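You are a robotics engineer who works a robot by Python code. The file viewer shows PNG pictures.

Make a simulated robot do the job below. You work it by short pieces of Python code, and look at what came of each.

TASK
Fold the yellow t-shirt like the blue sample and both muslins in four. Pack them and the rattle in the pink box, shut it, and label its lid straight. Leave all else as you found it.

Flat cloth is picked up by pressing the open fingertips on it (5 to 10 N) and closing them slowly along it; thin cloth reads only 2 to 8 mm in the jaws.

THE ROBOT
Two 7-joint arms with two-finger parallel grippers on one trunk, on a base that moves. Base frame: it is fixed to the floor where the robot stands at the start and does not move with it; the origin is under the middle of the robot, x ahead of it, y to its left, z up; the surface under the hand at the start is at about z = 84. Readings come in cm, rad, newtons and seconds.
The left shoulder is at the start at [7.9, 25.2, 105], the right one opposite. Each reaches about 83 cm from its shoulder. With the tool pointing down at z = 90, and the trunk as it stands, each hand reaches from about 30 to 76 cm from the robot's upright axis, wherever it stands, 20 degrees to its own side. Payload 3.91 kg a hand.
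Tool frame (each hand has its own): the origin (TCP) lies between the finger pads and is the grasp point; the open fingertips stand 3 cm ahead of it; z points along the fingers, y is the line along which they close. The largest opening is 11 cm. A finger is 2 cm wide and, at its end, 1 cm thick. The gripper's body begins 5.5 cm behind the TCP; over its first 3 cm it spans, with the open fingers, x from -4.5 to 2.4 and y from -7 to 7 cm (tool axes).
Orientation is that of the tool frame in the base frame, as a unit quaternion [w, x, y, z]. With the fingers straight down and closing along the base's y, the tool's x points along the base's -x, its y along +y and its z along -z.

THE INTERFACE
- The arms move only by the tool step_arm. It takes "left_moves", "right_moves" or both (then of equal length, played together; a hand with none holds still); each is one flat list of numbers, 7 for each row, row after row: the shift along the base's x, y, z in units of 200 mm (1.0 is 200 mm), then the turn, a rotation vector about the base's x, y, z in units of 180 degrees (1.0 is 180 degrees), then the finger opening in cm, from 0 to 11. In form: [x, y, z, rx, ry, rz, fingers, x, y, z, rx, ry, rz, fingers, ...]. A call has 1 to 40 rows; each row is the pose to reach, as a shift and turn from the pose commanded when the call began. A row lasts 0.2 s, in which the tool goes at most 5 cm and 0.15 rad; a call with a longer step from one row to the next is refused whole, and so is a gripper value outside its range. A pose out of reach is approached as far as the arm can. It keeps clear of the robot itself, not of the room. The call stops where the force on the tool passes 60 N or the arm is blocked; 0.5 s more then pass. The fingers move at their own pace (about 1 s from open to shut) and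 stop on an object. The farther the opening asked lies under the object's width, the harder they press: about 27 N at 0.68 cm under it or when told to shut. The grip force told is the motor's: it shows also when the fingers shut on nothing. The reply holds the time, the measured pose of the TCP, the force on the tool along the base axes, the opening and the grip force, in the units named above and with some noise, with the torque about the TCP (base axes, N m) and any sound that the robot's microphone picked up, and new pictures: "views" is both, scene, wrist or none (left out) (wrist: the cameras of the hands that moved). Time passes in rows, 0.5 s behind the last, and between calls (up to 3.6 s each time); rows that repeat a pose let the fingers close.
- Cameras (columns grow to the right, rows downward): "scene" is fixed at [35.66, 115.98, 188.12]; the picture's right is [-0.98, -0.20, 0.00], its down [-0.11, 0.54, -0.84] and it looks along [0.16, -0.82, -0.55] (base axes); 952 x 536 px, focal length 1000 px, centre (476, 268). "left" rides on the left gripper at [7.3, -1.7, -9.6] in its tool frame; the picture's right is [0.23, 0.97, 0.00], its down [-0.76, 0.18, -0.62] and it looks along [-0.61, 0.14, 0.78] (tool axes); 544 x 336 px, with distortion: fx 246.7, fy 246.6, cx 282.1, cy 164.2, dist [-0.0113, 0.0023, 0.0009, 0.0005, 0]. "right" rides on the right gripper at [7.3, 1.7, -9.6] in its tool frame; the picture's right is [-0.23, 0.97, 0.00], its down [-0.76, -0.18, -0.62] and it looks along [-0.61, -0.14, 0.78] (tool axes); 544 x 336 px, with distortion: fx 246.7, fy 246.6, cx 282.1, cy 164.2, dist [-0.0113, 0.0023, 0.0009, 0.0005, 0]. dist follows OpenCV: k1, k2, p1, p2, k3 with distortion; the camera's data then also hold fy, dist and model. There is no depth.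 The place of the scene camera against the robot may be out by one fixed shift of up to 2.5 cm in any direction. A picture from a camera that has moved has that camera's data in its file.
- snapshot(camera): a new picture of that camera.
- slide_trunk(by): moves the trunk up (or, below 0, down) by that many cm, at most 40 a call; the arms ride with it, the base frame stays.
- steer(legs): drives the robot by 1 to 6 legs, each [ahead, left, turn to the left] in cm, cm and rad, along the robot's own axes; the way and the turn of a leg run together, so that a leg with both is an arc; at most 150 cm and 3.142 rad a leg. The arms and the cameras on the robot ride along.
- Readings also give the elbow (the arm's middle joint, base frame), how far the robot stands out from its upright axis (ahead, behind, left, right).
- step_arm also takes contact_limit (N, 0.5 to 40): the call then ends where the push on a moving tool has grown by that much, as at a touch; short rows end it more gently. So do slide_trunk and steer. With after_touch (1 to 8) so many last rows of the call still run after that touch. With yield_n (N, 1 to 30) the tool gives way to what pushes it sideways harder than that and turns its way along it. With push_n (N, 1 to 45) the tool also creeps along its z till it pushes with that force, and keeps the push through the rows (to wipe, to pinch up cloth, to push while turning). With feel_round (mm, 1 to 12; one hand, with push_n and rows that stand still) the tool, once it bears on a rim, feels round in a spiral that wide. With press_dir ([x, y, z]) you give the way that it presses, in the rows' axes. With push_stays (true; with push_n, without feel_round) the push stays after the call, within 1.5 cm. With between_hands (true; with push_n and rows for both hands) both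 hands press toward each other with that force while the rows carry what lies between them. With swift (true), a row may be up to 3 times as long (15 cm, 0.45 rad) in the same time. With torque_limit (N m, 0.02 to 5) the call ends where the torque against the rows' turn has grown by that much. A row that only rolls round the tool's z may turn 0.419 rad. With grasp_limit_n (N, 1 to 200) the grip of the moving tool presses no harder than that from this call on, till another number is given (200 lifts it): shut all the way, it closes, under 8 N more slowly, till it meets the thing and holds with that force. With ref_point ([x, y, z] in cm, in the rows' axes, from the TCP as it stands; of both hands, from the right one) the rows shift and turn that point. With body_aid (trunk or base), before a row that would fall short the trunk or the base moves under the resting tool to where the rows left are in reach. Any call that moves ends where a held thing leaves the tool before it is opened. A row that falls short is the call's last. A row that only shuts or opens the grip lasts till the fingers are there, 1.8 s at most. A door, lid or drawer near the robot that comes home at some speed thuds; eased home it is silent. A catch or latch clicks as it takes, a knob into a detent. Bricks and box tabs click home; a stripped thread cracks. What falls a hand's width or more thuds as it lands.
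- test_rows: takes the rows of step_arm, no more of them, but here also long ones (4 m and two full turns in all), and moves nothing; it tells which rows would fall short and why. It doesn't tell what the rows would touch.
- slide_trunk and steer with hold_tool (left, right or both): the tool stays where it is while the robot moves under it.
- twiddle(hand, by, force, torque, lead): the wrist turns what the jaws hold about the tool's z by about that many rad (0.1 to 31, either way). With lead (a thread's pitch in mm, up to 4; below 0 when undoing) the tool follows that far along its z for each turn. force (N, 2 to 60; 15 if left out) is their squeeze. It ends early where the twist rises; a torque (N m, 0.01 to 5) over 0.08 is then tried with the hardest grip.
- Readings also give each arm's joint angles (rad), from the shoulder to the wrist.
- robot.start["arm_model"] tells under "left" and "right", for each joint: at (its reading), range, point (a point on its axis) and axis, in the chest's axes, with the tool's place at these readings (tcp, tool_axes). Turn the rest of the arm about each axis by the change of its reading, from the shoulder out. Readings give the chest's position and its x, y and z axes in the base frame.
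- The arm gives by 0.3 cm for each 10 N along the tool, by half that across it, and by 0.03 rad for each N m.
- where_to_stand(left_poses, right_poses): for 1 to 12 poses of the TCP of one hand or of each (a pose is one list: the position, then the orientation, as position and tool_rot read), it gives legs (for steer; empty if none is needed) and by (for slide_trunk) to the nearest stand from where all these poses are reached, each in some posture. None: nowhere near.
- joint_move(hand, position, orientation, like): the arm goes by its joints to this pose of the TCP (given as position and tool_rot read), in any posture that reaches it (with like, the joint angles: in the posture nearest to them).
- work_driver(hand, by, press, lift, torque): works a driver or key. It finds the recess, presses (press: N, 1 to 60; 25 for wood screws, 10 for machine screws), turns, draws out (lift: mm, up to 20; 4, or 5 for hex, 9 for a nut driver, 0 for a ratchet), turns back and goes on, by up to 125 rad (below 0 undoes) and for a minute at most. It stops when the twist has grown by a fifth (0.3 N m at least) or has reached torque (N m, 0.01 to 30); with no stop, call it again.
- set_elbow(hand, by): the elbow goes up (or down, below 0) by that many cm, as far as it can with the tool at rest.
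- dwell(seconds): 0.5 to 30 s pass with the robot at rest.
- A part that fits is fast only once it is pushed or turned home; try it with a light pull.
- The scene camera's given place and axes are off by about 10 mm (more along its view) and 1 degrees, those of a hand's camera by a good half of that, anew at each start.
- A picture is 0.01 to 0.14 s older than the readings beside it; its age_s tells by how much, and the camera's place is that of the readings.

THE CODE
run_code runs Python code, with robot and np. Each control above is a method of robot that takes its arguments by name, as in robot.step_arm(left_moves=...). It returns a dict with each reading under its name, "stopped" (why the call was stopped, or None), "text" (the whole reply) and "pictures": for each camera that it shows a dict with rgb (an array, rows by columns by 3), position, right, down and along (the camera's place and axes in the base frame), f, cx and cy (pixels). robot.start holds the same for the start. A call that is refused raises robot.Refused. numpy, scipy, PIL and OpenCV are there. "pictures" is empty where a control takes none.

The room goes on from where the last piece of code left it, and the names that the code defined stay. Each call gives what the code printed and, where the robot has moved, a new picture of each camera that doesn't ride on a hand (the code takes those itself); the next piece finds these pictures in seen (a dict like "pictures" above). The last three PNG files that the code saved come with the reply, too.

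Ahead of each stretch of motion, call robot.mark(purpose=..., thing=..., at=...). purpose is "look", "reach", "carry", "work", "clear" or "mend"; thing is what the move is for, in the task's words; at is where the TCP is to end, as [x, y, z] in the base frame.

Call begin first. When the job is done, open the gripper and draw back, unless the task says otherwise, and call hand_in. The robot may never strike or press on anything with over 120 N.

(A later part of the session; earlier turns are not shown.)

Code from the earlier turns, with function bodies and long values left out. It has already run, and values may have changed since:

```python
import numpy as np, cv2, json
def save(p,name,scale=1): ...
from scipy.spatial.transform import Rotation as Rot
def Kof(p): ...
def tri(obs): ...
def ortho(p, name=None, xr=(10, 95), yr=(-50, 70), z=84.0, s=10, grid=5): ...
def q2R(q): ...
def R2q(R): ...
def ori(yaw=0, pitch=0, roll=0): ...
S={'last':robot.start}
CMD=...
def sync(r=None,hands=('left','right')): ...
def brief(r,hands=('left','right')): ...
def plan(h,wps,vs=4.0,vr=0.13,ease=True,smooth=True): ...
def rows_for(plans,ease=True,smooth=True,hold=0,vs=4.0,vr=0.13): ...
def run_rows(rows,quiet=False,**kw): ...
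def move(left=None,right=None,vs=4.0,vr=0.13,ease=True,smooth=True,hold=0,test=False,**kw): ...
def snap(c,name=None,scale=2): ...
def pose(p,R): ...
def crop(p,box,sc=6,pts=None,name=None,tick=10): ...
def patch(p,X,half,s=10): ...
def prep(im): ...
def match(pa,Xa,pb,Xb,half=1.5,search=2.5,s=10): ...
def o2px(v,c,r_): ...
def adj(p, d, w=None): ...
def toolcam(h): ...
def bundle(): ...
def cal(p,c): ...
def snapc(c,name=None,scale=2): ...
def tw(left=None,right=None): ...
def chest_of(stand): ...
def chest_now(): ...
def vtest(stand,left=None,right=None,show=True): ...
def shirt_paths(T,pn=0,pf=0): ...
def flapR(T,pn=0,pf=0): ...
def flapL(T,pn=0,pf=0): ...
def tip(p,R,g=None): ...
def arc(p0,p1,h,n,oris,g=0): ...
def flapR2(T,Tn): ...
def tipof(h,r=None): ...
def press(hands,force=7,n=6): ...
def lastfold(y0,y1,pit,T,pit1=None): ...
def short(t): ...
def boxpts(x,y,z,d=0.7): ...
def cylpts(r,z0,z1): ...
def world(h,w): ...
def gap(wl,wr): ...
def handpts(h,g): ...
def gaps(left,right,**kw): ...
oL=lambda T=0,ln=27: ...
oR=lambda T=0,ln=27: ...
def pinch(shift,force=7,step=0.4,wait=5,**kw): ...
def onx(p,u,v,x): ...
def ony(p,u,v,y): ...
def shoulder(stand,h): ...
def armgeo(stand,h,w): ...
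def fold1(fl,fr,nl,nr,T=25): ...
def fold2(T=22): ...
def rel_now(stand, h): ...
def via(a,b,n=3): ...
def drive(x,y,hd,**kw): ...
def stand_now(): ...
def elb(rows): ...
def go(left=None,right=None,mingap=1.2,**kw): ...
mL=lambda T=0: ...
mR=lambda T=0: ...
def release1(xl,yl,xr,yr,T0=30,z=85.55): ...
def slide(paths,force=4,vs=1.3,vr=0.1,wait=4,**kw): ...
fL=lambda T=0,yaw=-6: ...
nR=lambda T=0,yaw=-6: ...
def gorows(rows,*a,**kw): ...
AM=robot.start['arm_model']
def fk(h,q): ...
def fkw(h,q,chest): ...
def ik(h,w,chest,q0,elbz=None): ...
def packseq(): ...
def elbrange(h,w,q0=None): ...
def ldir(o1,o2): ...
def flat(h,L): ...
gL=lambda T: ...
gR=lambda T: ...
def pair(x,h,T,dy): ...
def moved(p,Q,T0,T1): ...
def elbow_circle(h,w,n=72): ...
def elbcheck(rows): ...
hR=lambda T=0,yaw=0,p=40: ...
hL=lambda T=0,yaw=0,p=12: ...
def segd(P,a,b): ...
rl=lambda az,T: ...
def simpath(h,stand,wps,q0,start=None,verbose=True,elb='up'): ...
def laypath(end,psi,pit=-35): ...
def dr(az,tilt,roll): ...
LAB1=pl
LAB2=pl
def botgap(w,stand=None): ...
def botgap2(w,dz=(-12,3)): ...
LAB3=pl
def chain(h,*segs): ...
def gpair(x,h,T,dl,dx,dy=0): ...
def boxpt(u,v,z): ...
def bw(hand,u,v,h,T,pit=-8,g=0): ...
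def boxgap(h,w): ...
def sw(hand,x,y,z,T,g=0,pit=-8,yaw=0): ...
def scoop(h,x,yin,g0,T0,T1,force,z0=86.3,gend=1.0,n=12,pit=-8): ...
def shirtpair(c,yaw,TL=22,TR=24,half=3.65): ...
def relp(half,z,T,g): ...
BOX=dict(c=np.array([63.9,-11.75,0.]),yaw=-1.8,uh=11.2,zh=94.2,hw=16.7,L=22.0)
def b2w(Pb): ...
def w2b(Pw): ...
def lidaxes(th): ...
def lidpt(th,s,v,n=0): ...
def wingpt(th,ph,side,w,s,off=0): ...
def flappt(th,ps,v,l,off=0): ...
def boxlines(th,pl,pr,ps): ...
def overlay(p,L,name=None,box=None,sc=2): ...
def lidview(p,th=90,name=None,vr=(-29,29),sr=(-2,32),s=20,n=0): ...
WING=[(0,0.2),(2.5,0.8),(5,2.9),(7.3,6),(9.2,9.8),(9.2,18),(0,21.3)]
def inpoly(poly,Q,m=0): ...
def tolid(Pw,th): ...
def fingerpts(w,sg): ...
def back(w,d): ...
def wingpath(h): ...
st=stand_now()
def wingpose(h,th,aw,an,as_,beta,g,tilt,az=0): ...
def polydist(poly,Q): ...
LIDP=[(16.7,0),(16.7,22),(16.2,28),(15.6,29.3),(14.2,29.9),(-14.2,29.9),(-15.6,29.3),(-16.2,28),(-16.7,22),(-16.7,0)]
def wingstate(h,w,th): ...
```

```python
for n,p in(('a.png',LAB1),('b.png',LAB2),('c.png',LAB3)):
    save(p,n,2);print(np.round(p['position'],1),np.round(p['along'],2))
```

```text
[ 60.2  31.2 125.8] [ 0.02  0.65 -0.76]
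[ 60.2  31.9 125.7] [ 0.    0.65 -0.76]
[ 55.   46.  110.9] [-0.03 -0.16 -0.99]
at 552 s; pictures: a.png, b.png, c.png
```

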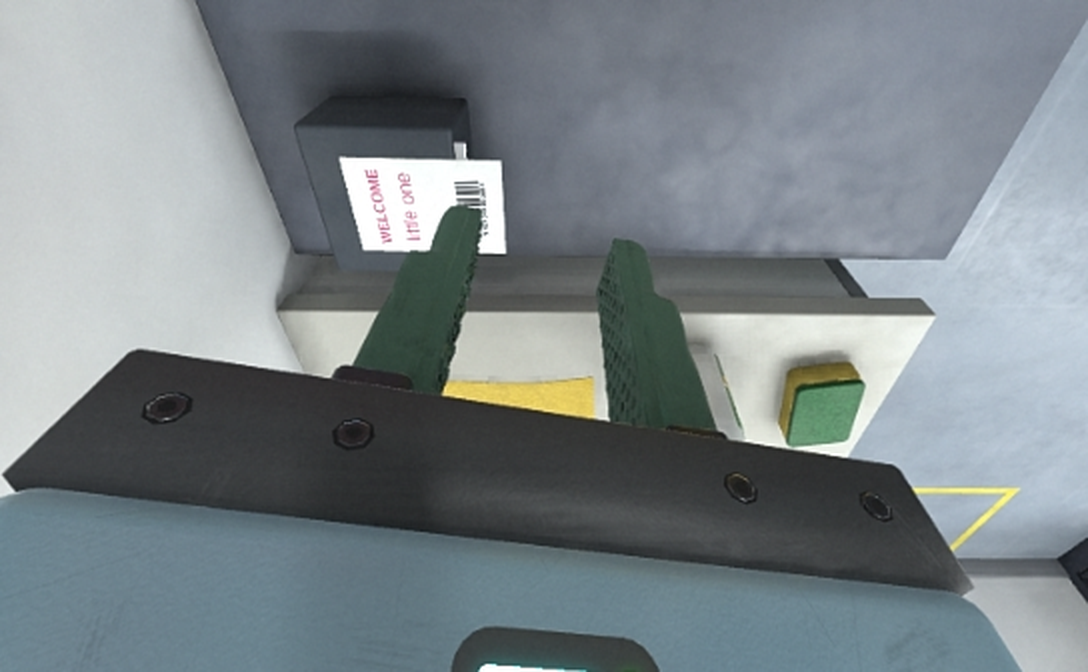

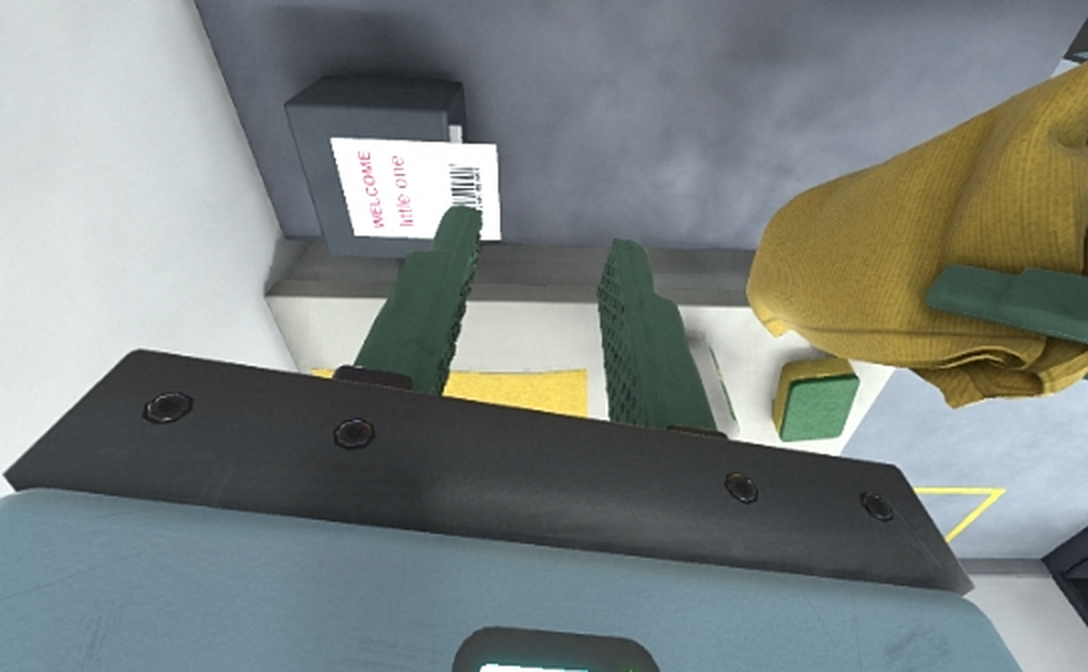

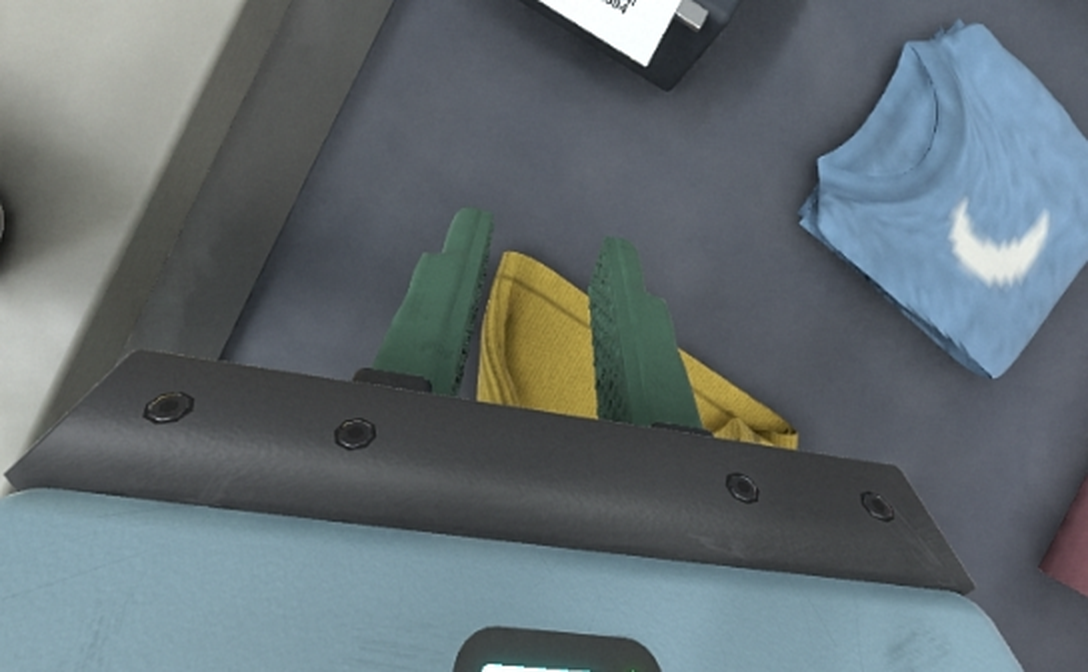

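```python
Rr=ori(195.5,-8,0)
pick=tip((35.0,15.8,85.2),Rr,4.5)
hov=back(pick,7)
W=[(np.array([56,2,105.5]),ori(183,-8,6),6),(np.array([42,12,101]),ori(192,-8,1),5),hov]
rows=rows_for({'left':plan('left',W,4,0.13)})
print(len(rows['left']));elbcheck(rows)
print([np.round(boxgap('left',w).min(),1) for w in rows['left']])
go(left=W+[pick],dry=True)
for T,pit,y,z in((0,-12,-0.7,86.2),(0,-15,-0.7,86.2),(5,-15,-0.3,86.0),(8,-18,0,85.9)):
    w=tip((63.5,y,z),ori(178.2,pit,-T),1.4);print(T,pit,np.round(boxgap('left',w),1),np.round(armgeo(st,'left',w),1))
```

```text
11
left 
  0: low 110 up 136 j5 -0.52 j6 0.86 j7 0.89 e0.0 d58
  1: low 107 up 139 j5 -0.58 j6 0.78 j7 1.03 e0.0 d55
  3: low 103 up 144 j5 -0.71 j6 0.65 j7 1.29 e0.0 d48
  4: low 100 up 145 j5 -0.81 j6 0.60 j7 1.45 e0.0 d44
  6: low 96 up 146 j5 -1.10 j6 0.51 j7 1.85 e0.0 d38
  7: low 95 up 146 j5 -1.27 j6 0.48 j7 2.09 e0.0 d35
  9: low 92 up 144 j5 -1.77 j6 0.47 j7 2.71 e0.0 d30
  10: low 91 up 143 j5 -1.89 j6 0.50 j7 2.87 e0.0 d29
[np.float64(4.3), np.float64(7.6), np.float64(7.7), np.float64(7.6), np.float64(7.6), np.float64(7.6), np.float64(8.8), np.float64(11.0), np.float64(13.8), np.float64(16.8), np.float64(18.2)]
13 rows, gap 7.0, elbow bound -32.2, every row is in reach
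NOT MOVED
0 -12 [ 3.9  0.4 22.5  4.5] [58.8  5.9]
0 -15 [ 3.4  0.4 22.5  5.2] [58.   5.3]
5 -15 [ 3.3  0.7 22.1  5.2] [59.   5.5]
8 -18 [ 2.6  0.8 21.7  6. ] [58.8  5.1]
at 552 s; pictures: scene
```

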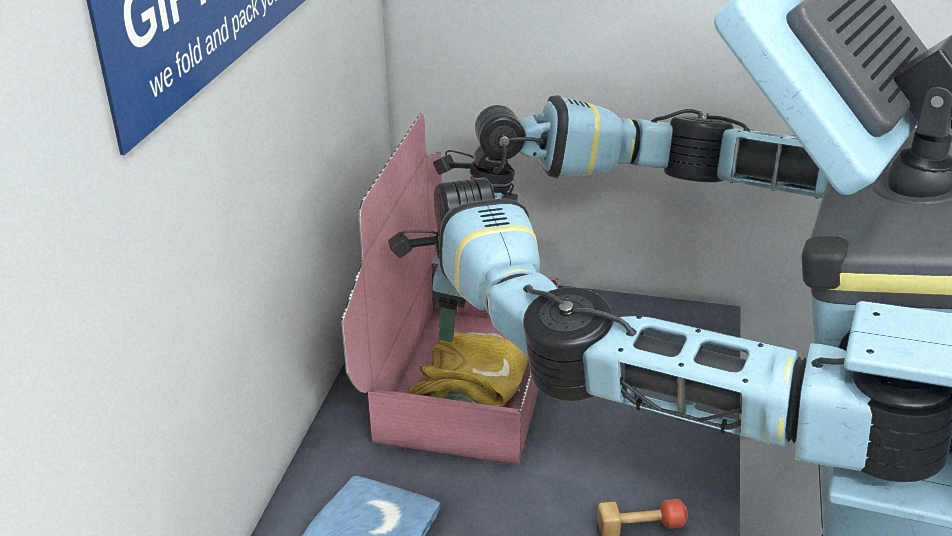

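```python
Rr=ori(195.5,-3,0)
pick=tip((35.0,15.8,85.2),Rr,4.5)
hov=back(pick,6)
W=[(np.array([56,2,105.5]),ori(183,-6,6),6),(np.array([42,12,100.5]),ori(192,-4,1),5),hov]
robot.mark(purpose='reach',thing='rattle',at=[float(x) for x in pick[0]])
r=go(left=W,vs=3.5,vr=0.13)
PL=snapc('left','l0.png');P=snapc('scene')
ortho(PL,'a.png',(25,45),(6,26),z=86.25,s=36,grid=2);print(r['left_joint angles'],r['left_elbow'])
```

```text
12 rows, gap 6.9, elbow bound -32.2, every row is in reach
t 554.6 stopped: None
  left p [34.54, 15.71, 94.14] z [ 0.05  0.01 -1.  ] y [ 0.27 -0.96  0.  ] F [-0.3, -0.3, 0.0] w 4.6 gf 0.1 elb [43.2, 44.9, 114.22]
  > left joints allow a turn about the tool's z of: [5.585, -0.873]
  > stops so far: 1
[1.443, 0.586, -1.651, 2.33, -1.997, 1.602, 2.246] [43.2, 44.9, 114.22]
at 555 s; pictures: scene, l0.png, a.png
```

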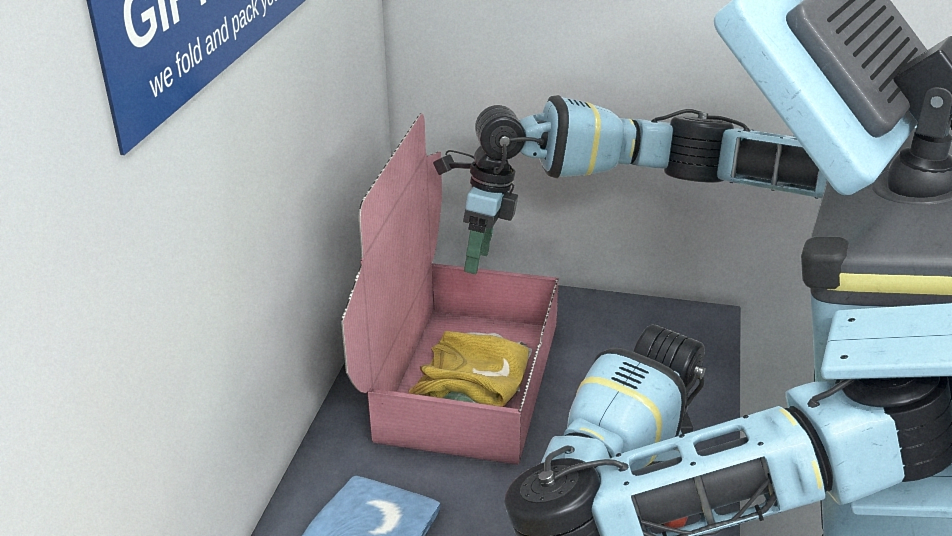

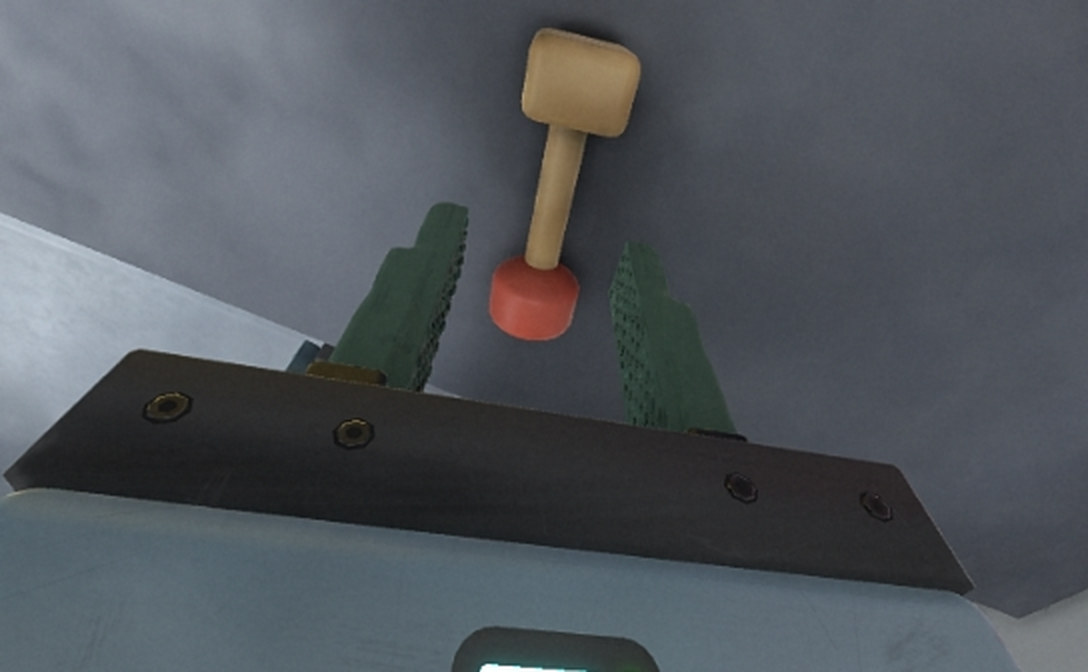

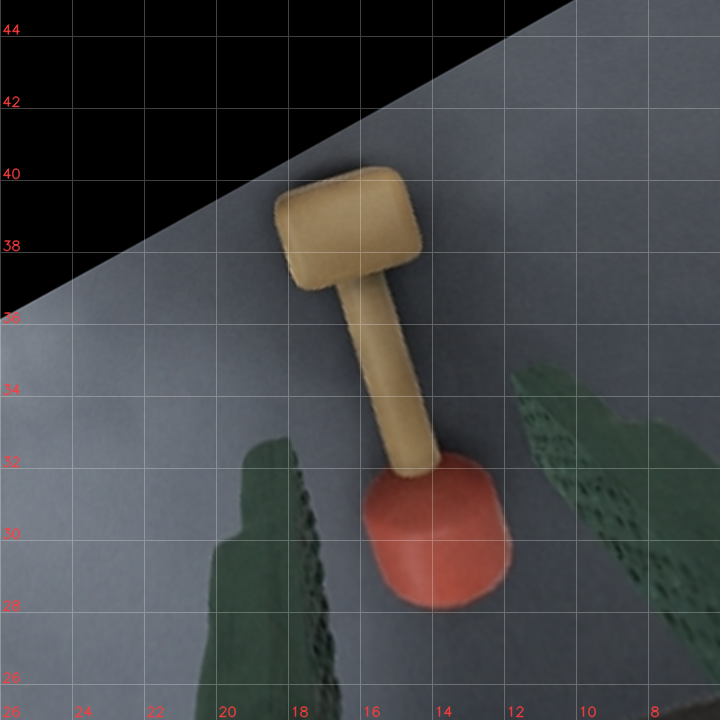

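```python
Rr=ori(196,-3,0)
pick=tip((34.95,15.3,85.05),Rr,4.0)
robot.mark(purpose='reach',thing='rattle',at=[float(x) for x in pick[0]])
r=go(left=[(pick[0]+[-0.1,0,3],Rr,4.2),pick],vs=2.0)
r=gorows({'left':[(pick[0],Rr,0.0)]},grasp_limit_n=15)
print(r['left_width'],r['left_grip_force'])
PL=snapc('left','l0.png')
```

```text
5 rows, gap 35.2, elbow bound -32.3, every row is in reach
t 555.9 stopped: None
  left p [34.79, 15.3, 88.02] z [ 0.04  0.01 -1.  ] y [ 0.28 -0.96  0.  ] F [-0.3, -0.3, 0.1] w 4.0 gf 0.0 elb [42.12, 44.48, 111.32]
  > left joints allow a turn about the tool's z of: [5.585, -1.222]
  > stops so far: 1
1 rows, gap 35.4, elbow bound -32.3, every row is in reach
t 557.7 stopped: None
  left p [34.79, 15.33, 87.99] z [ 0.05  0.01 -1.  ] y [ 0.27 -0.96  0.  ] F [0.0, -0.2, 0.2] w 1.3 gf 15.4 elb [42.1, 44.5, 111.18]
  > left joints allow a turn about the tool's z of: [5.585, -1.222]
  > stops so far: 1
1.3 15.4
at 558 s; pictures: scene, l0.png
```

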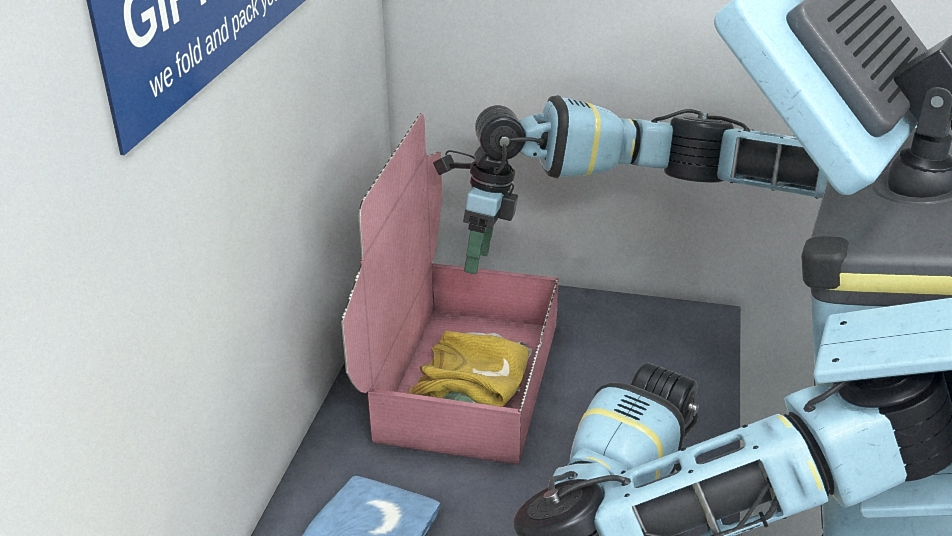

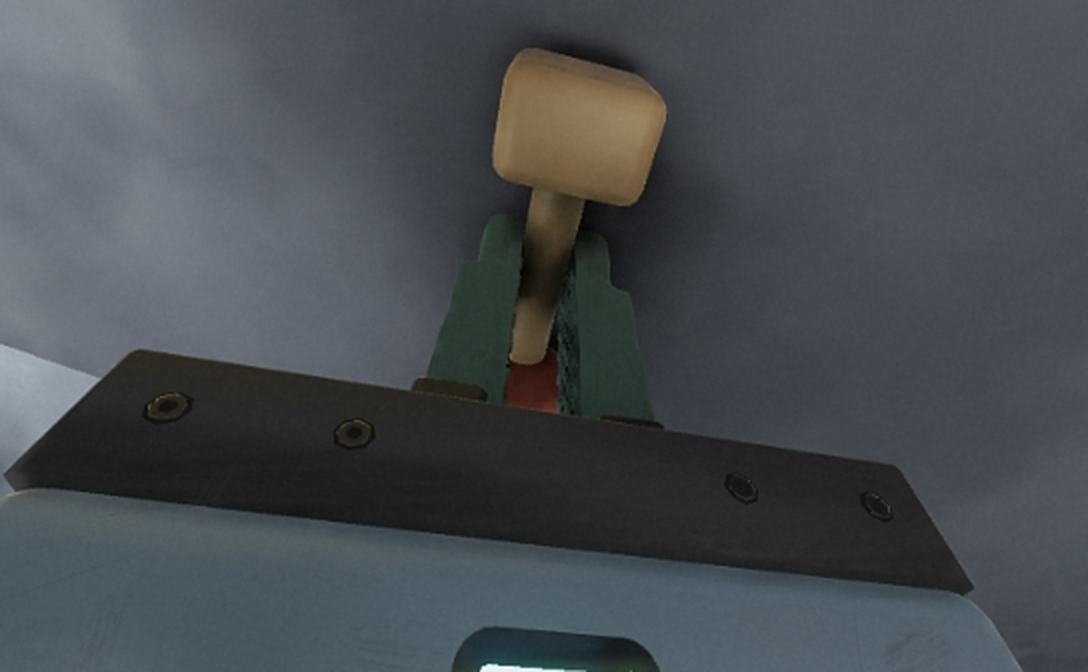

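```python
CMD['left']['g']=0.0
Rp=ori(178.2,-9,-5)
put=tip((63.2,-0.2,86.0),Rp,0)
robot.mark(purpose='carry',thing='rattle',at=[float(x) for x in put[0]])
W=[tip((36,14.6,91),ori(195,-3,0),0),tip((43,10,98),ori(190,-5,-1),0),tip((54,3.5,99.5),ori(183,-8,-3),0),tip((61.5,-0.3,98),Rp,0),tip((63.0,-0.4,91),Rp,0)]
rows=rows_for({'left':plan('left',W,3.5,0.13)})
print([np.round(boxgap('left',w).min(),1) for w in rows['left']],[np.round(w[0][2]-3,1) for w in rows['left']]);print(np.round(boxgap('left',put),1),armgeo(st,'left',put))
r=gorows(rows)
PL=snapc('left','l0.png');PR=snapc('right','r0.png')
```

```text
[np.float64(15.4), np.float64(15.3), np.float64(15.2), np.float64(13.7), np.float64(11.1), np.float64(8.6), np.float64(6.5), np.float64(5.3), np.float64(5.0), np.float64(5.6), np.float64(6.0), np.float64(5.1), np.float64(4.4), np.float64(4.2)] [np.float64(86.9), np.float64(90.3), np.float64(93.1), np.float64(95.8), np.float64(97.6), np.float64(98.4), np.float64(99.0), np.float64(99.3), np.float64(99.5), np.float64(99.2), np.float64(98.4), np.float64(96.9), np.float64(93.2), np.float64(91.0)]
[ 4.1  0.7 22.1  4.1] (np.float64(60.2727105518942), np.float64(6.664916518294195))
14 rows, gap 7.4, elbow bound -32.3, every row is in reach
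t 561.0 stopped: None
  left p [62.58, -0.65, 94.0] z [ 0.16  0.08 -0.98] y [-0.04 -1.   -0.09] F [-0.2, 0.0, -0.7] w 1.3 gf 15.2 elb [43.29, 23.51, 117.6]
  > left joints allow a turn about the tool's z of: [4.014, -1.92]
  > stops so far: 1
at 561 s; pictures: scene, l0.png, r0.png
```

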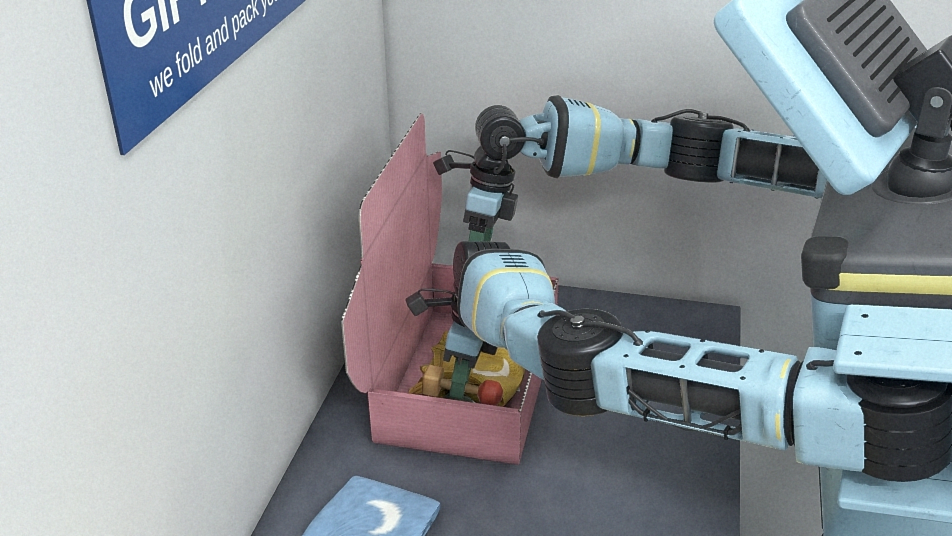

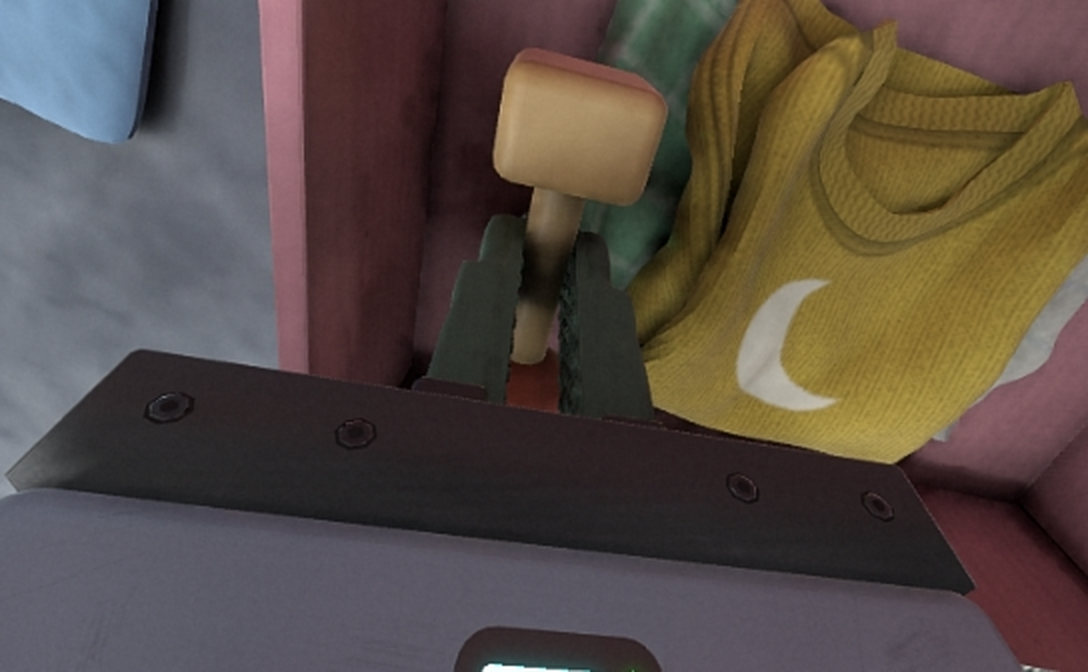

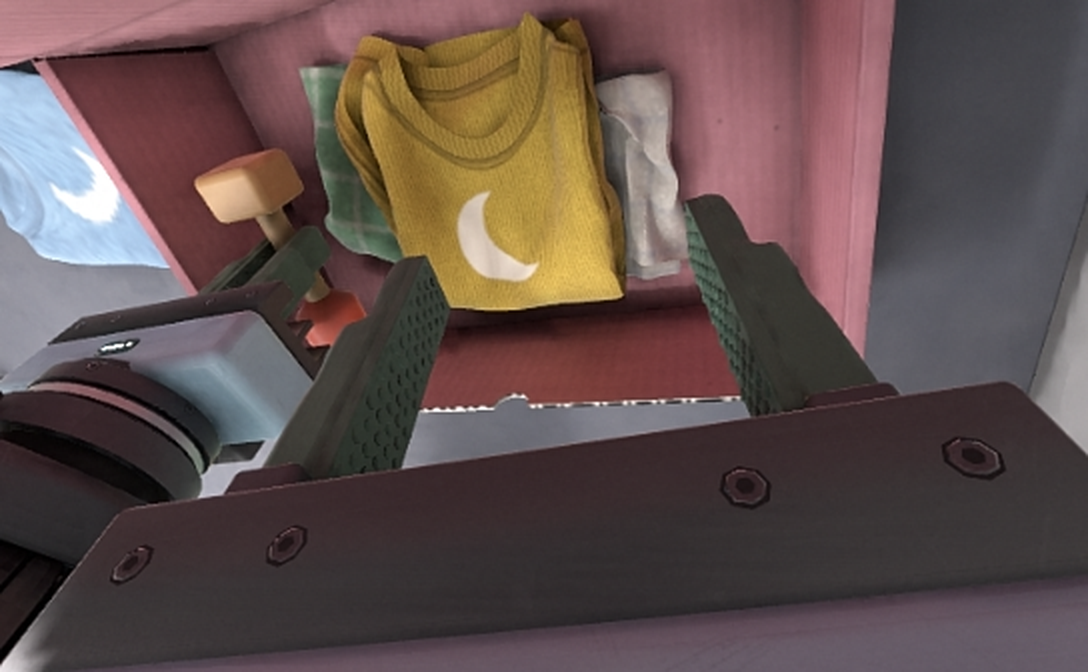

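```python
put=tip((63.0,-0.1,85.8),Rp,0)
r=go(left=[put],vs=1.0,contact_limit=3)
PL=snapc('left','l0.png');PR=snapc('right','r0.png');print(tipof('left'))
```

```text
7 rows, gap 7.5, elbow bound -32.3, every row is in reach
t 563.9 stopped: stopped in row 7 (left hand): the force on the tool changed by as much as was asked; the commanded pose now lies on the row's line, as far along as the tool got
  left p [62.51, -0.31, 88.8] z [ 0.16  0.08 -0.98] y [-0.03 -1.   -0.09] F [0.0, -0.3, 0.5] w 1.3 gf 15.9 elb [42.2, 22.61, 114.99]
  > left joints allow a turn about the tool's z of: [4.014, -1.92]
  > stops so far: 1
  > stopped in row 7 (left hand): the force on the tool changed by as much as was asked; the commanded pose now lies on the row's line, as far along as the tool got
[ 6.29810436e+01 -6.84317740e-02  8.58470756e+01]
at 564 s; pictures: scene, l0.png, r0.png
```

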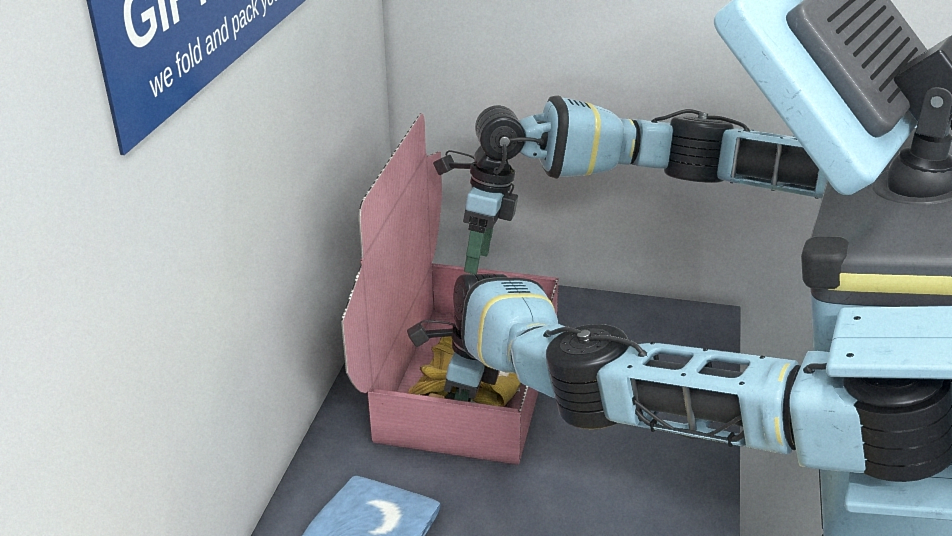

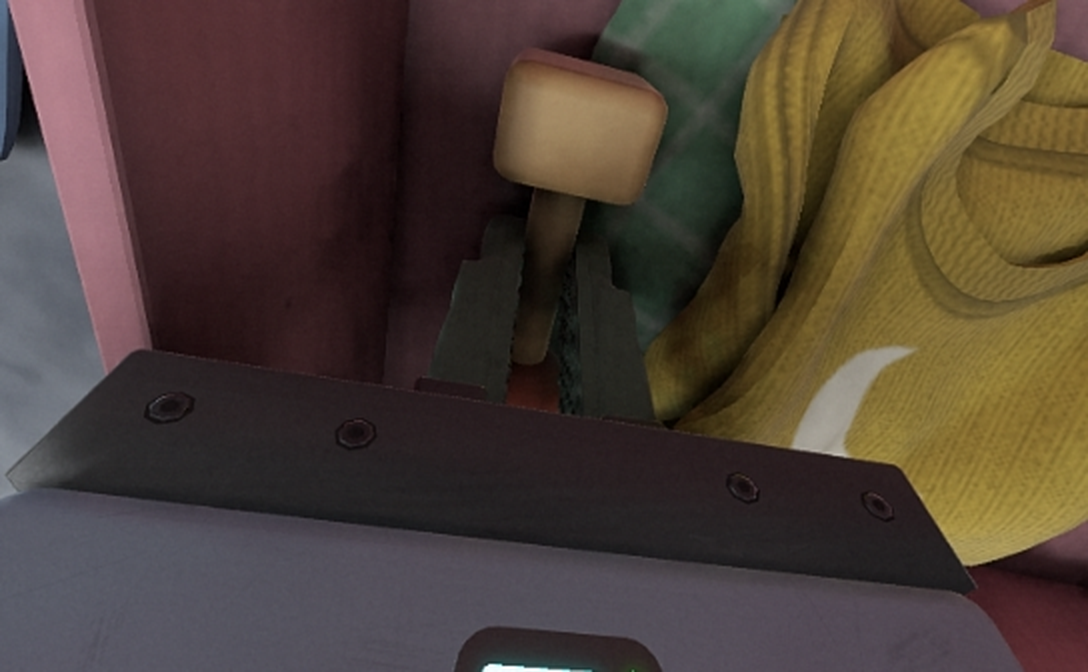

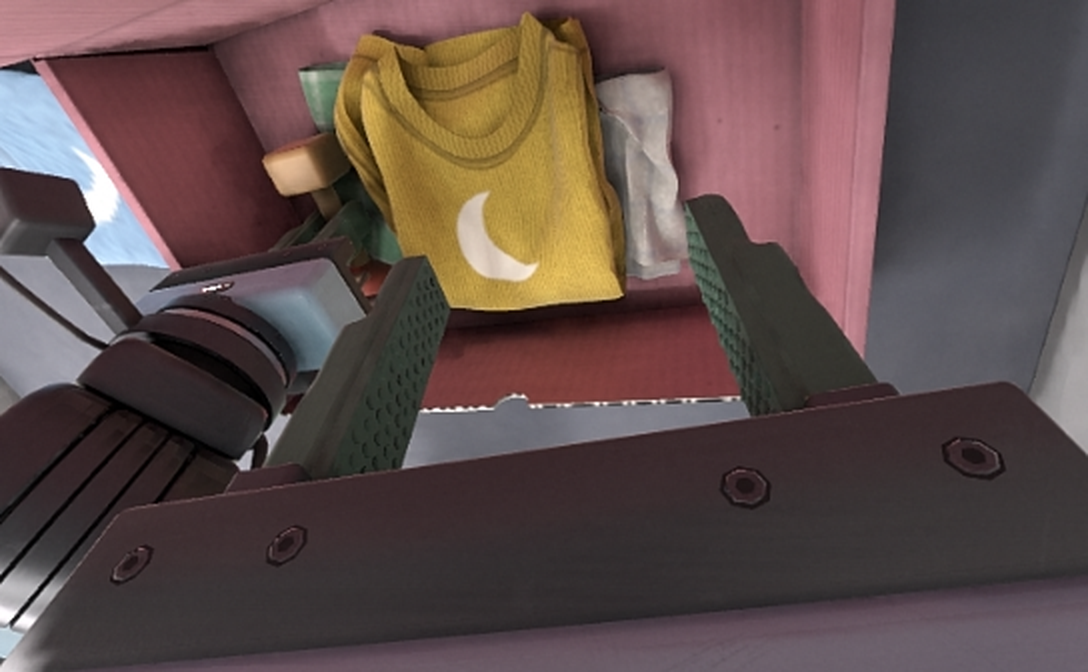

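```python
sync(hands=('left',));c=CMD['left'];p=c['p'].copy();Rp=c['R']
up=tip((63.5,0.5,102),ori(172,-18,0),6)
robot.mark(purpose='clear',thing='rattle',at=[float(x) for x in up[0]])
L=[(p,Rp,2.6)]*3+chain('left',([(p+[-0.3,-0.1,3],Rp,2.8),(p+[-0.5,-0.2,8],Rp,3.5),up],2.5,0.13,True))
L=[(a,b,max(g,2.6)) for a,b,g in L]
r=gorows({'left':L},grasp_limit_n=200)
PL=snapc('left','l0.png');PR=snapc('right','r0.png')
```

```text
11 rows, gap 7.5, elbow bound -32.3, every row is in reach
t 566.8 stopped: None
  left p [62.55, 0.69, 104.96] z [ 0.3  -0.04 -0.95] y [-0.14 -0.99 -0.  ] F [-0.2, -0.1, -0.2] w 5.97 gf 0.0 elb [45.71, 30.3, 122.89]
  > left joints allow a turn about the tool's z of: [4.189, -1.92]
  > stops so far: 1
at 567 s; pictures: scene, l0.png, r0.png
```

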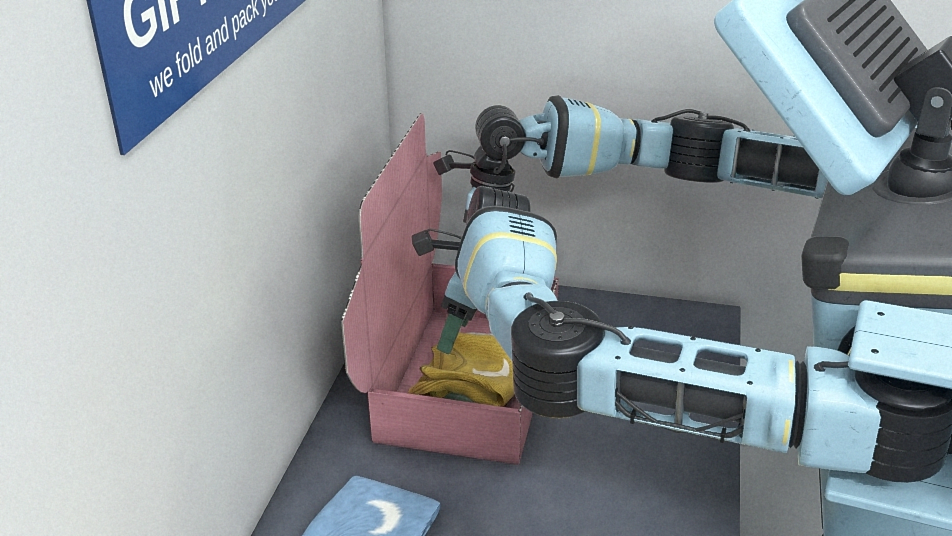

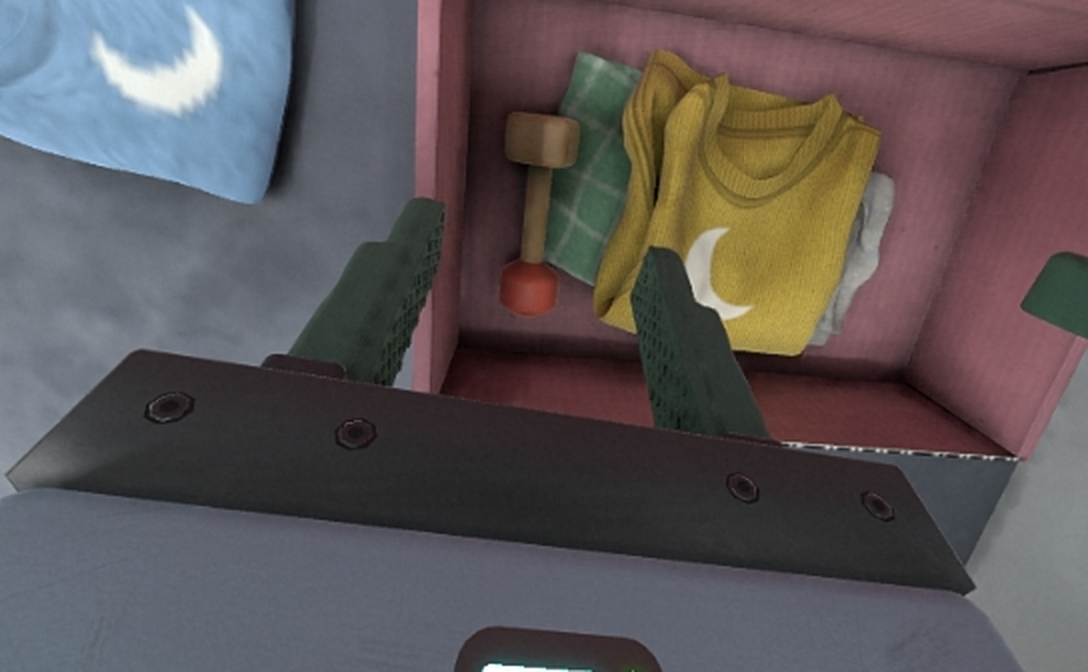

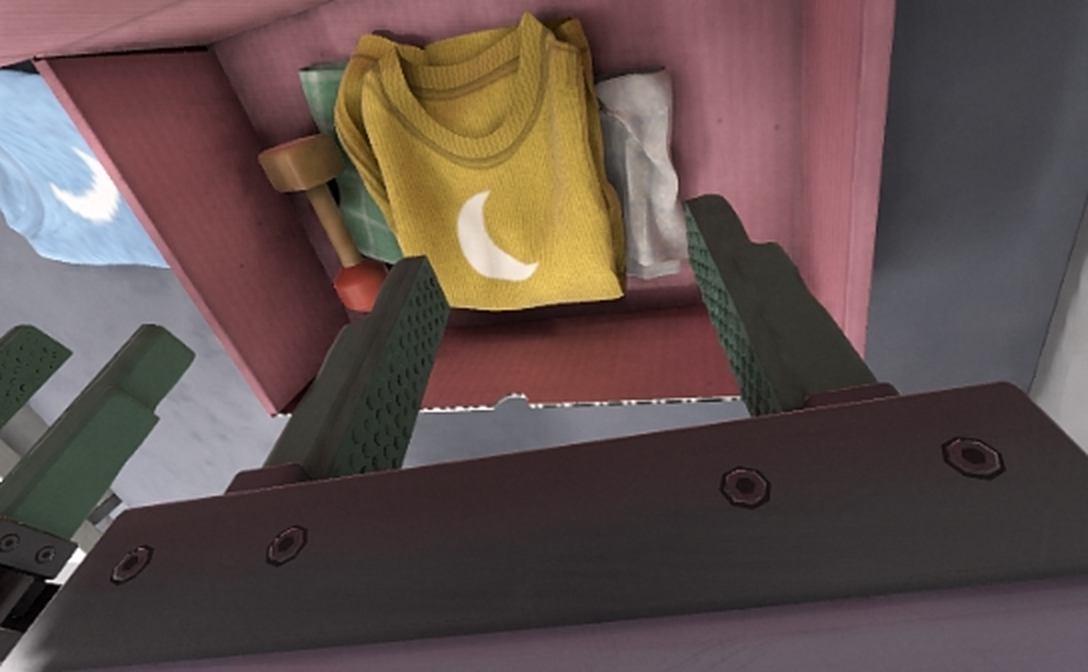

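```python
def wingpath(h):
    if h=='right':
        T=[(1.0,1.5,12.5,48,8.3,47,0),(0.2,1.7,12.8,30,8.3,45,0),(-0.6,1.8,13.3,10,8,41,0),(-1.2,1.8,14.2,-12,7.5,37,0),(-2,1.8,15,-34,7,34,0),(-4.5,1.8,15,-42,6.5,33,0),(-7.5,1.8,15,-42,6.5,33,0),(-10,1.8,15,-38,6,34,0)]
    else:
        T=[(1.0,1.5,12.5,44,8.3,47,-5),(0.2,1.7,12.8,26,8.3,45,-5),(-0.6,1.8,13.3,5,8,41,-5),(-1.2,1.8,14.2,-17,7.5,37,-6),(-2,1.8,15,-40,7,34,-7),(-4.5,1.8,15,-49,6.5,33,-8),(-7.5,1.8,15,-50,6.5,33,-9),(-10,1.8,15,-47,6,34,-10)]
    return [wingpose(h,90,*t) for t in T]
for st in[(4.9,14.8,-12,124.6)]:
  for h in('left','right'):
    W=wingpath(h);W=[(W[0][0]+[-0.8,0,4.5],)+W[0][1:]]+W
    for w in W: print(h,np.round(w[0],1),wingstate(h,w,90),np.round(armgeo(st,h,w),1))
    simpath(h,st,W,S['last'][h+'_joint angles'])
    print(vtest(st,**{h:W},show=False))
print([round(gap(a,b),1) for a,b in zip(wingpath('left'),wingpath('right'))])
```

```text
left [ 73.8   9.  115.6] B free | A nmin 1.6 phi<=50 | body-lid 5.1 ymax 15.9 [53.9  8.9]
left [ 74.6   9.  111.1] B phi>=-4 at r8.0 s18.3 (n=213) | A nmin 0.8 phi<=39 | body-lid 2.1 ymax 15.9 [54.4  9.2]
left [ 73.7   9.1 110.6] B phi>=15 at r8.9 s18.1 (n=341) | A nmin 0.9 phi<=62 | body-lid 2.6 ymax 15.9 [54.1  9. ]
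left [ 72.7   8.7 110. ] B phi>=28 at r9.2 s17.4 (n=389) | A nmin 1.0 phi<=86 | body-lid 4.2 ymax 15.4 [54.3  8.9]
left [ 71.6   7.9 110. ] B phi>=44 at r9.2 s15.6 (n=409) | A nmin 0.9 phi<=91 | body-lid 4.8 ymax 14.7 [54.6  8.9]
left [ 70.5   6.3 110.2] B phi>=66 at r9.1 s15.4 (n=431) | A nmin 0.9 phi<=98 | body-lid 4.2 ymax 15.7 [55.3  8.8]
left [ 70.1   3.3 110.2] B phi>=91 at r6.2 s11.8 (n=560) | A nmin 0.9 phi<=127 | body-lid 3.9 ymax 13.6 [56.9  8.9]
left [ 70.1   0.3 110.2] B phi>=117 at r6.9 s11.7 (n=569) | A nmin 0.9 phi<=146 | body-lid 3.9 ymax 10.8 [58.5  9.2]
left [ 70.3  -2.2 110.3] B phi>=137 at r6.1 s12.7 (n=540) | A nmin 0.9 phi<=161 | body-lid 3.4 ymax 8.1 [60.   9.6]
  tip [ 75.9   8.7 113.6] q [ 2.03  0.3  -1.68  1.34 -2.18  1.23  0.5 ] e 0.0 elb [ 47.  39. 129.] wr [ 60.  11. 129.]
  tip [ 76.7   8.7 109.1] q [ 1.96  0.29 -1.71  1.31 -2.24  1.17  0.54] e 0.0 elb [ 47.  38. 127.] wr [ 61.  11. 124.]
  tip [ 75.9   8.8 108.4] q [ 1.92  0.3  -1.65  1.33 -2.25  1.22  0.82] e 0.0 elb [ 47.  39. 125.] wr [ 60.  11. 124.]
  tip [ 74.6   8.5 107.8] q [ 1.87  0.29 -1.57  1.32 -2.23  1.29  1.13] e 0.0 elb [ 48.  38. 124.] wr [ 60.  10. 124.]
  tip [ 73.4   7.6 107.7] q [ 1.84  0.26 -1.48  1.3  -2.2   1.36  1.45] e 0.0 elb [ 47.  37. 123.] wr [ 60.   9. 125.]
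  tip [ 72.1   6.  107.8] q [ 1.8   0.21 -1.4   1.26 -2.2   1.42  1.8 ] e 0.0 elb [ 47.  36. 122.] wr [ 60.   8. 126.]
  tip [ 71.8   3.  107.7] q [ 1.8   0.12 -1.38  1.16 -2.21  1.42  1.92] e 0.0 elb [ 47.  33. 122.] wr [ 60.   5. 126.]
  tip [ 71.7  -0.  107.6] q [ 1.8   0.03 -1.38  1.04 -2.21  1.4   1.9 ] e 0.0 elb [ 46.  30. 123.] wr [ 60.   2. 126.]
  tip [ 71.9  -2.6 107.8] q [ 1.82 -0.06 -1.39  0.92 -2.21  1.35  1.82] e 0.0 elb [ 45.  27. 123.] wr [ 60.  -0. 126.]
every row is in reach
right [ 72.3 -32.9 115.8] B free | A nmin 1.6 phi<=50 | body-lid 4.9 ymax -38.2 [ 59.1 -33.8]
right [ 73.1 -32.9 111.3] B phi>=-4 at r7.7 s18.4 (n=170) | A nmin 0.8 phi<=39 | body-lid 1.7 ymax -38.2 [ 59.7 -33.2]
right [ 72.3 -33.  110.8] B phi>=15 at r8.6 s18.1 (n=329) | A nmin 0.9 phi<=62 | body-lid 2.4 ymax -38.8 [ 59.4 -33.6]
right [ 71.3 -32.5 110.3] B phi>=32 at r9.2 s17.7 (n=389) | A nmin 1.0 phi<=88 | body-lid 3.5 ymax -38.2 [ 59.2 -33.6]
right [ 70.2 -31.6 110.3] B phi>=47 at r9.2 s16.0 (n=407) | A nmin 0.9 phi<=96 | body-lid 4.8 ymax -37.4 [ 58.9 -33.6]
right [ 69.2 -29.9 110.4] B phi>=68 at r9.2 s15.7 (n=420) | A nmin 0.9 phi<=103 | body-lid 4.2 ymax -38.5 [ 58.2 -33.5]
right [ 69.1 -26.9 110.3] B phi>=91 at r7.6 s13.8 (n=534) | A nmin 0.9 phi<=130 | body-lid 4.0 ymax -36.2 [ 57.4 -32.9]
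right [ 69.2 -23.9 110.3] B phi>=116 at r7.0 s12.0 (n=523) | A nmin 0.9 phi<=148 | body-lid 4.0 ymax -33.2 [ 56.8 -32.2]
right [ 69.5 -21.4 110.5] B phi>=135 at r6.2 s13.2 (n=478) | A nmin 0.9 phi<=168 | body-lid 3.9 ymax -30.4 [ 56.3 -31.4]
  tip [ 74.5 -32.9 113.7] q [ 1.78  0.62 -1.2   0.99 -1.95  0.99 -0.66] e 0.0 elb [ 28. -33. 123.] wr [ 58. -32. 129.]
  tip [ 75.3 -32.9 109.2] q [ 1.71  0.59 -1.21  0.95 -1.96  0.9  -0.67] e 0.0 elb [ 29. -33. 121.] wr [ 59. -32. 124.]
  tip [ 74.4 -33.  108.6] q [ 1.69  0.6  -1.18  0.97 -1.98  0.95 -0.35] e 0.0 elb [ 28. -33. 120.] wr [ 59. -33. 124.]
  tip [ 73.2 -32.6 108. ] q [ 1.69  0.6  -1.15  0.99 -1.99  1.04 -0.  ] e 0.0 elb [ 28. -33. 120.] wr [ 59. -32. 125.]
  tip [ 72.  -31.7 107.9] q [ 1.68  0.59 -1.12  1.01 -2.    1.14  0.4 ] e 0.0 elb [ 28. -33. 120.] wr [ 59. -31. 125.]
  tip [ 70.9 -30.  107.9] q [ 1.68  0.59 -1.09  1.07 -2.03  1.23  0.82] e 0.0 elb [ 29. -33. 120.] wr [ 59. -30. 126.]
  tip [ 70.7 -27.  107.8] q [ 1.67  0.56 -1.09  1.12 -2.06  1.27  1.04] e 0.0 elb [ 29. -32. 120.] wr [ 59. -27. 126.]
  tip [ 70.8 -24.  107.8] q [ 1.67  0.53 -1.1   1.16 -2.09  1.29  1.11] e 0.0 elb [ 30. -31. 119.] wr [ 59. -24. 126.]
  tip [ 71.2 -21.4 108. ] q [ 1.67  0.5  -1.12  1.19 -2.12  1.29  1.11] e 0.0 elb [ 30. -30. 119.] wr [ 59. -21. 126.]
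every row is in reach
[np.float64(27.9), np.float64(30.5), np.float64(29.8), np.float64(28.1), np.float64(24.8), np.float64(19.2), np.float64(13.3), np.float64(8.1)]
at 567 s; pictures: scene
```

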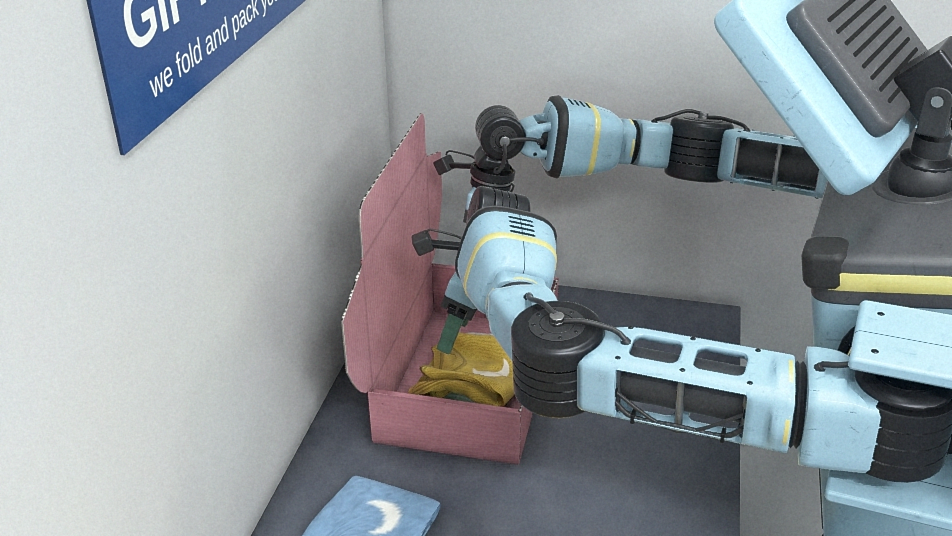

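```python
WP={h:wingpath(h) for h in('left','right')}
pre={h:(WP[h][0][0]+[-2.2,0,4.3],)+WP[h][0][1:] for h in WP}
robot.mark(purpose='reach',thing="pink box, lid's side wings",at=[float(x) for x in pre['left'][0]])
r=drive(4.9,14.8,-12)
def mid(h,w,f=0.5,off=(0,0,0)):
    c=CMD[h];return (c['p']+(w[0]-c['p'])*f+np.array(off),Rot.from_rotvec((w[1]*c['R'].inv()).as_rotvec()*f)*c['R'],c['g']+(w[2]-c['g'])*f)
Wl=[mid('left',pre['left'],.5,(-0.7,0,0)),pre['left']];Wr=[mid('right',pre['right'],.5,(-0.9,0,0)),pre['right']]
rows=rows_for({'left':plan('left',Wl,3,0.12),'right':plan('right',Wr,3,0.12)})
def lidgap(h,w,th=90):
    Q=world(h,w);s,v,n=tolid(Q,th);d=np.minimum(polydist(LIDP,np.c_[v,s]),polydist(WING,np.c_[np.abs(v)-BOX['hw'],s]));return round(float(np.hypot(d,n).min()),1)
for h in rows: print(h,[lidgap(h,w) for w in rows[h]])
gorows(rows,dry=True)
```

```text
t 568.4 stopped: None
  left p [62.39, 5.27, 104.89] z [ 0.3  -0.03 -0.95] y [-0.12 -0.99 -0.  ] F [-0.1, -0.4, -0.2] w 5.97 gf 0.1 elb [45.09, 34.61, 122.78]
  right p [64.02, -15.02, 104.9] z [ 0.14  0.18 -0.97] y [-0.01 -0.98 -0.18] F [0.1, -0.3, 0.0] w 7.1 gf 0.0 elb [31.4, -25.19, 119.99]
  > stops so far: 1
[4.89, 14.99, -0.2] [73.0, 28.0, 34.0, 42.0]
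left [6.4, 6.2, 5.9, 5.7, 5.4, 4.3, 3.0, 1.6, 0.8, 1.3, 2.1]
right [2.2, 2.2, 2.3, 2.4, 2.6, 2.8, 2.6, 1.4, 0.4, 1.5, 2.4]
11 rows, gap 11.1, elbow bound -35.1, every row is in reach
NOT MOVED
at 568 s; pictures: scene
```

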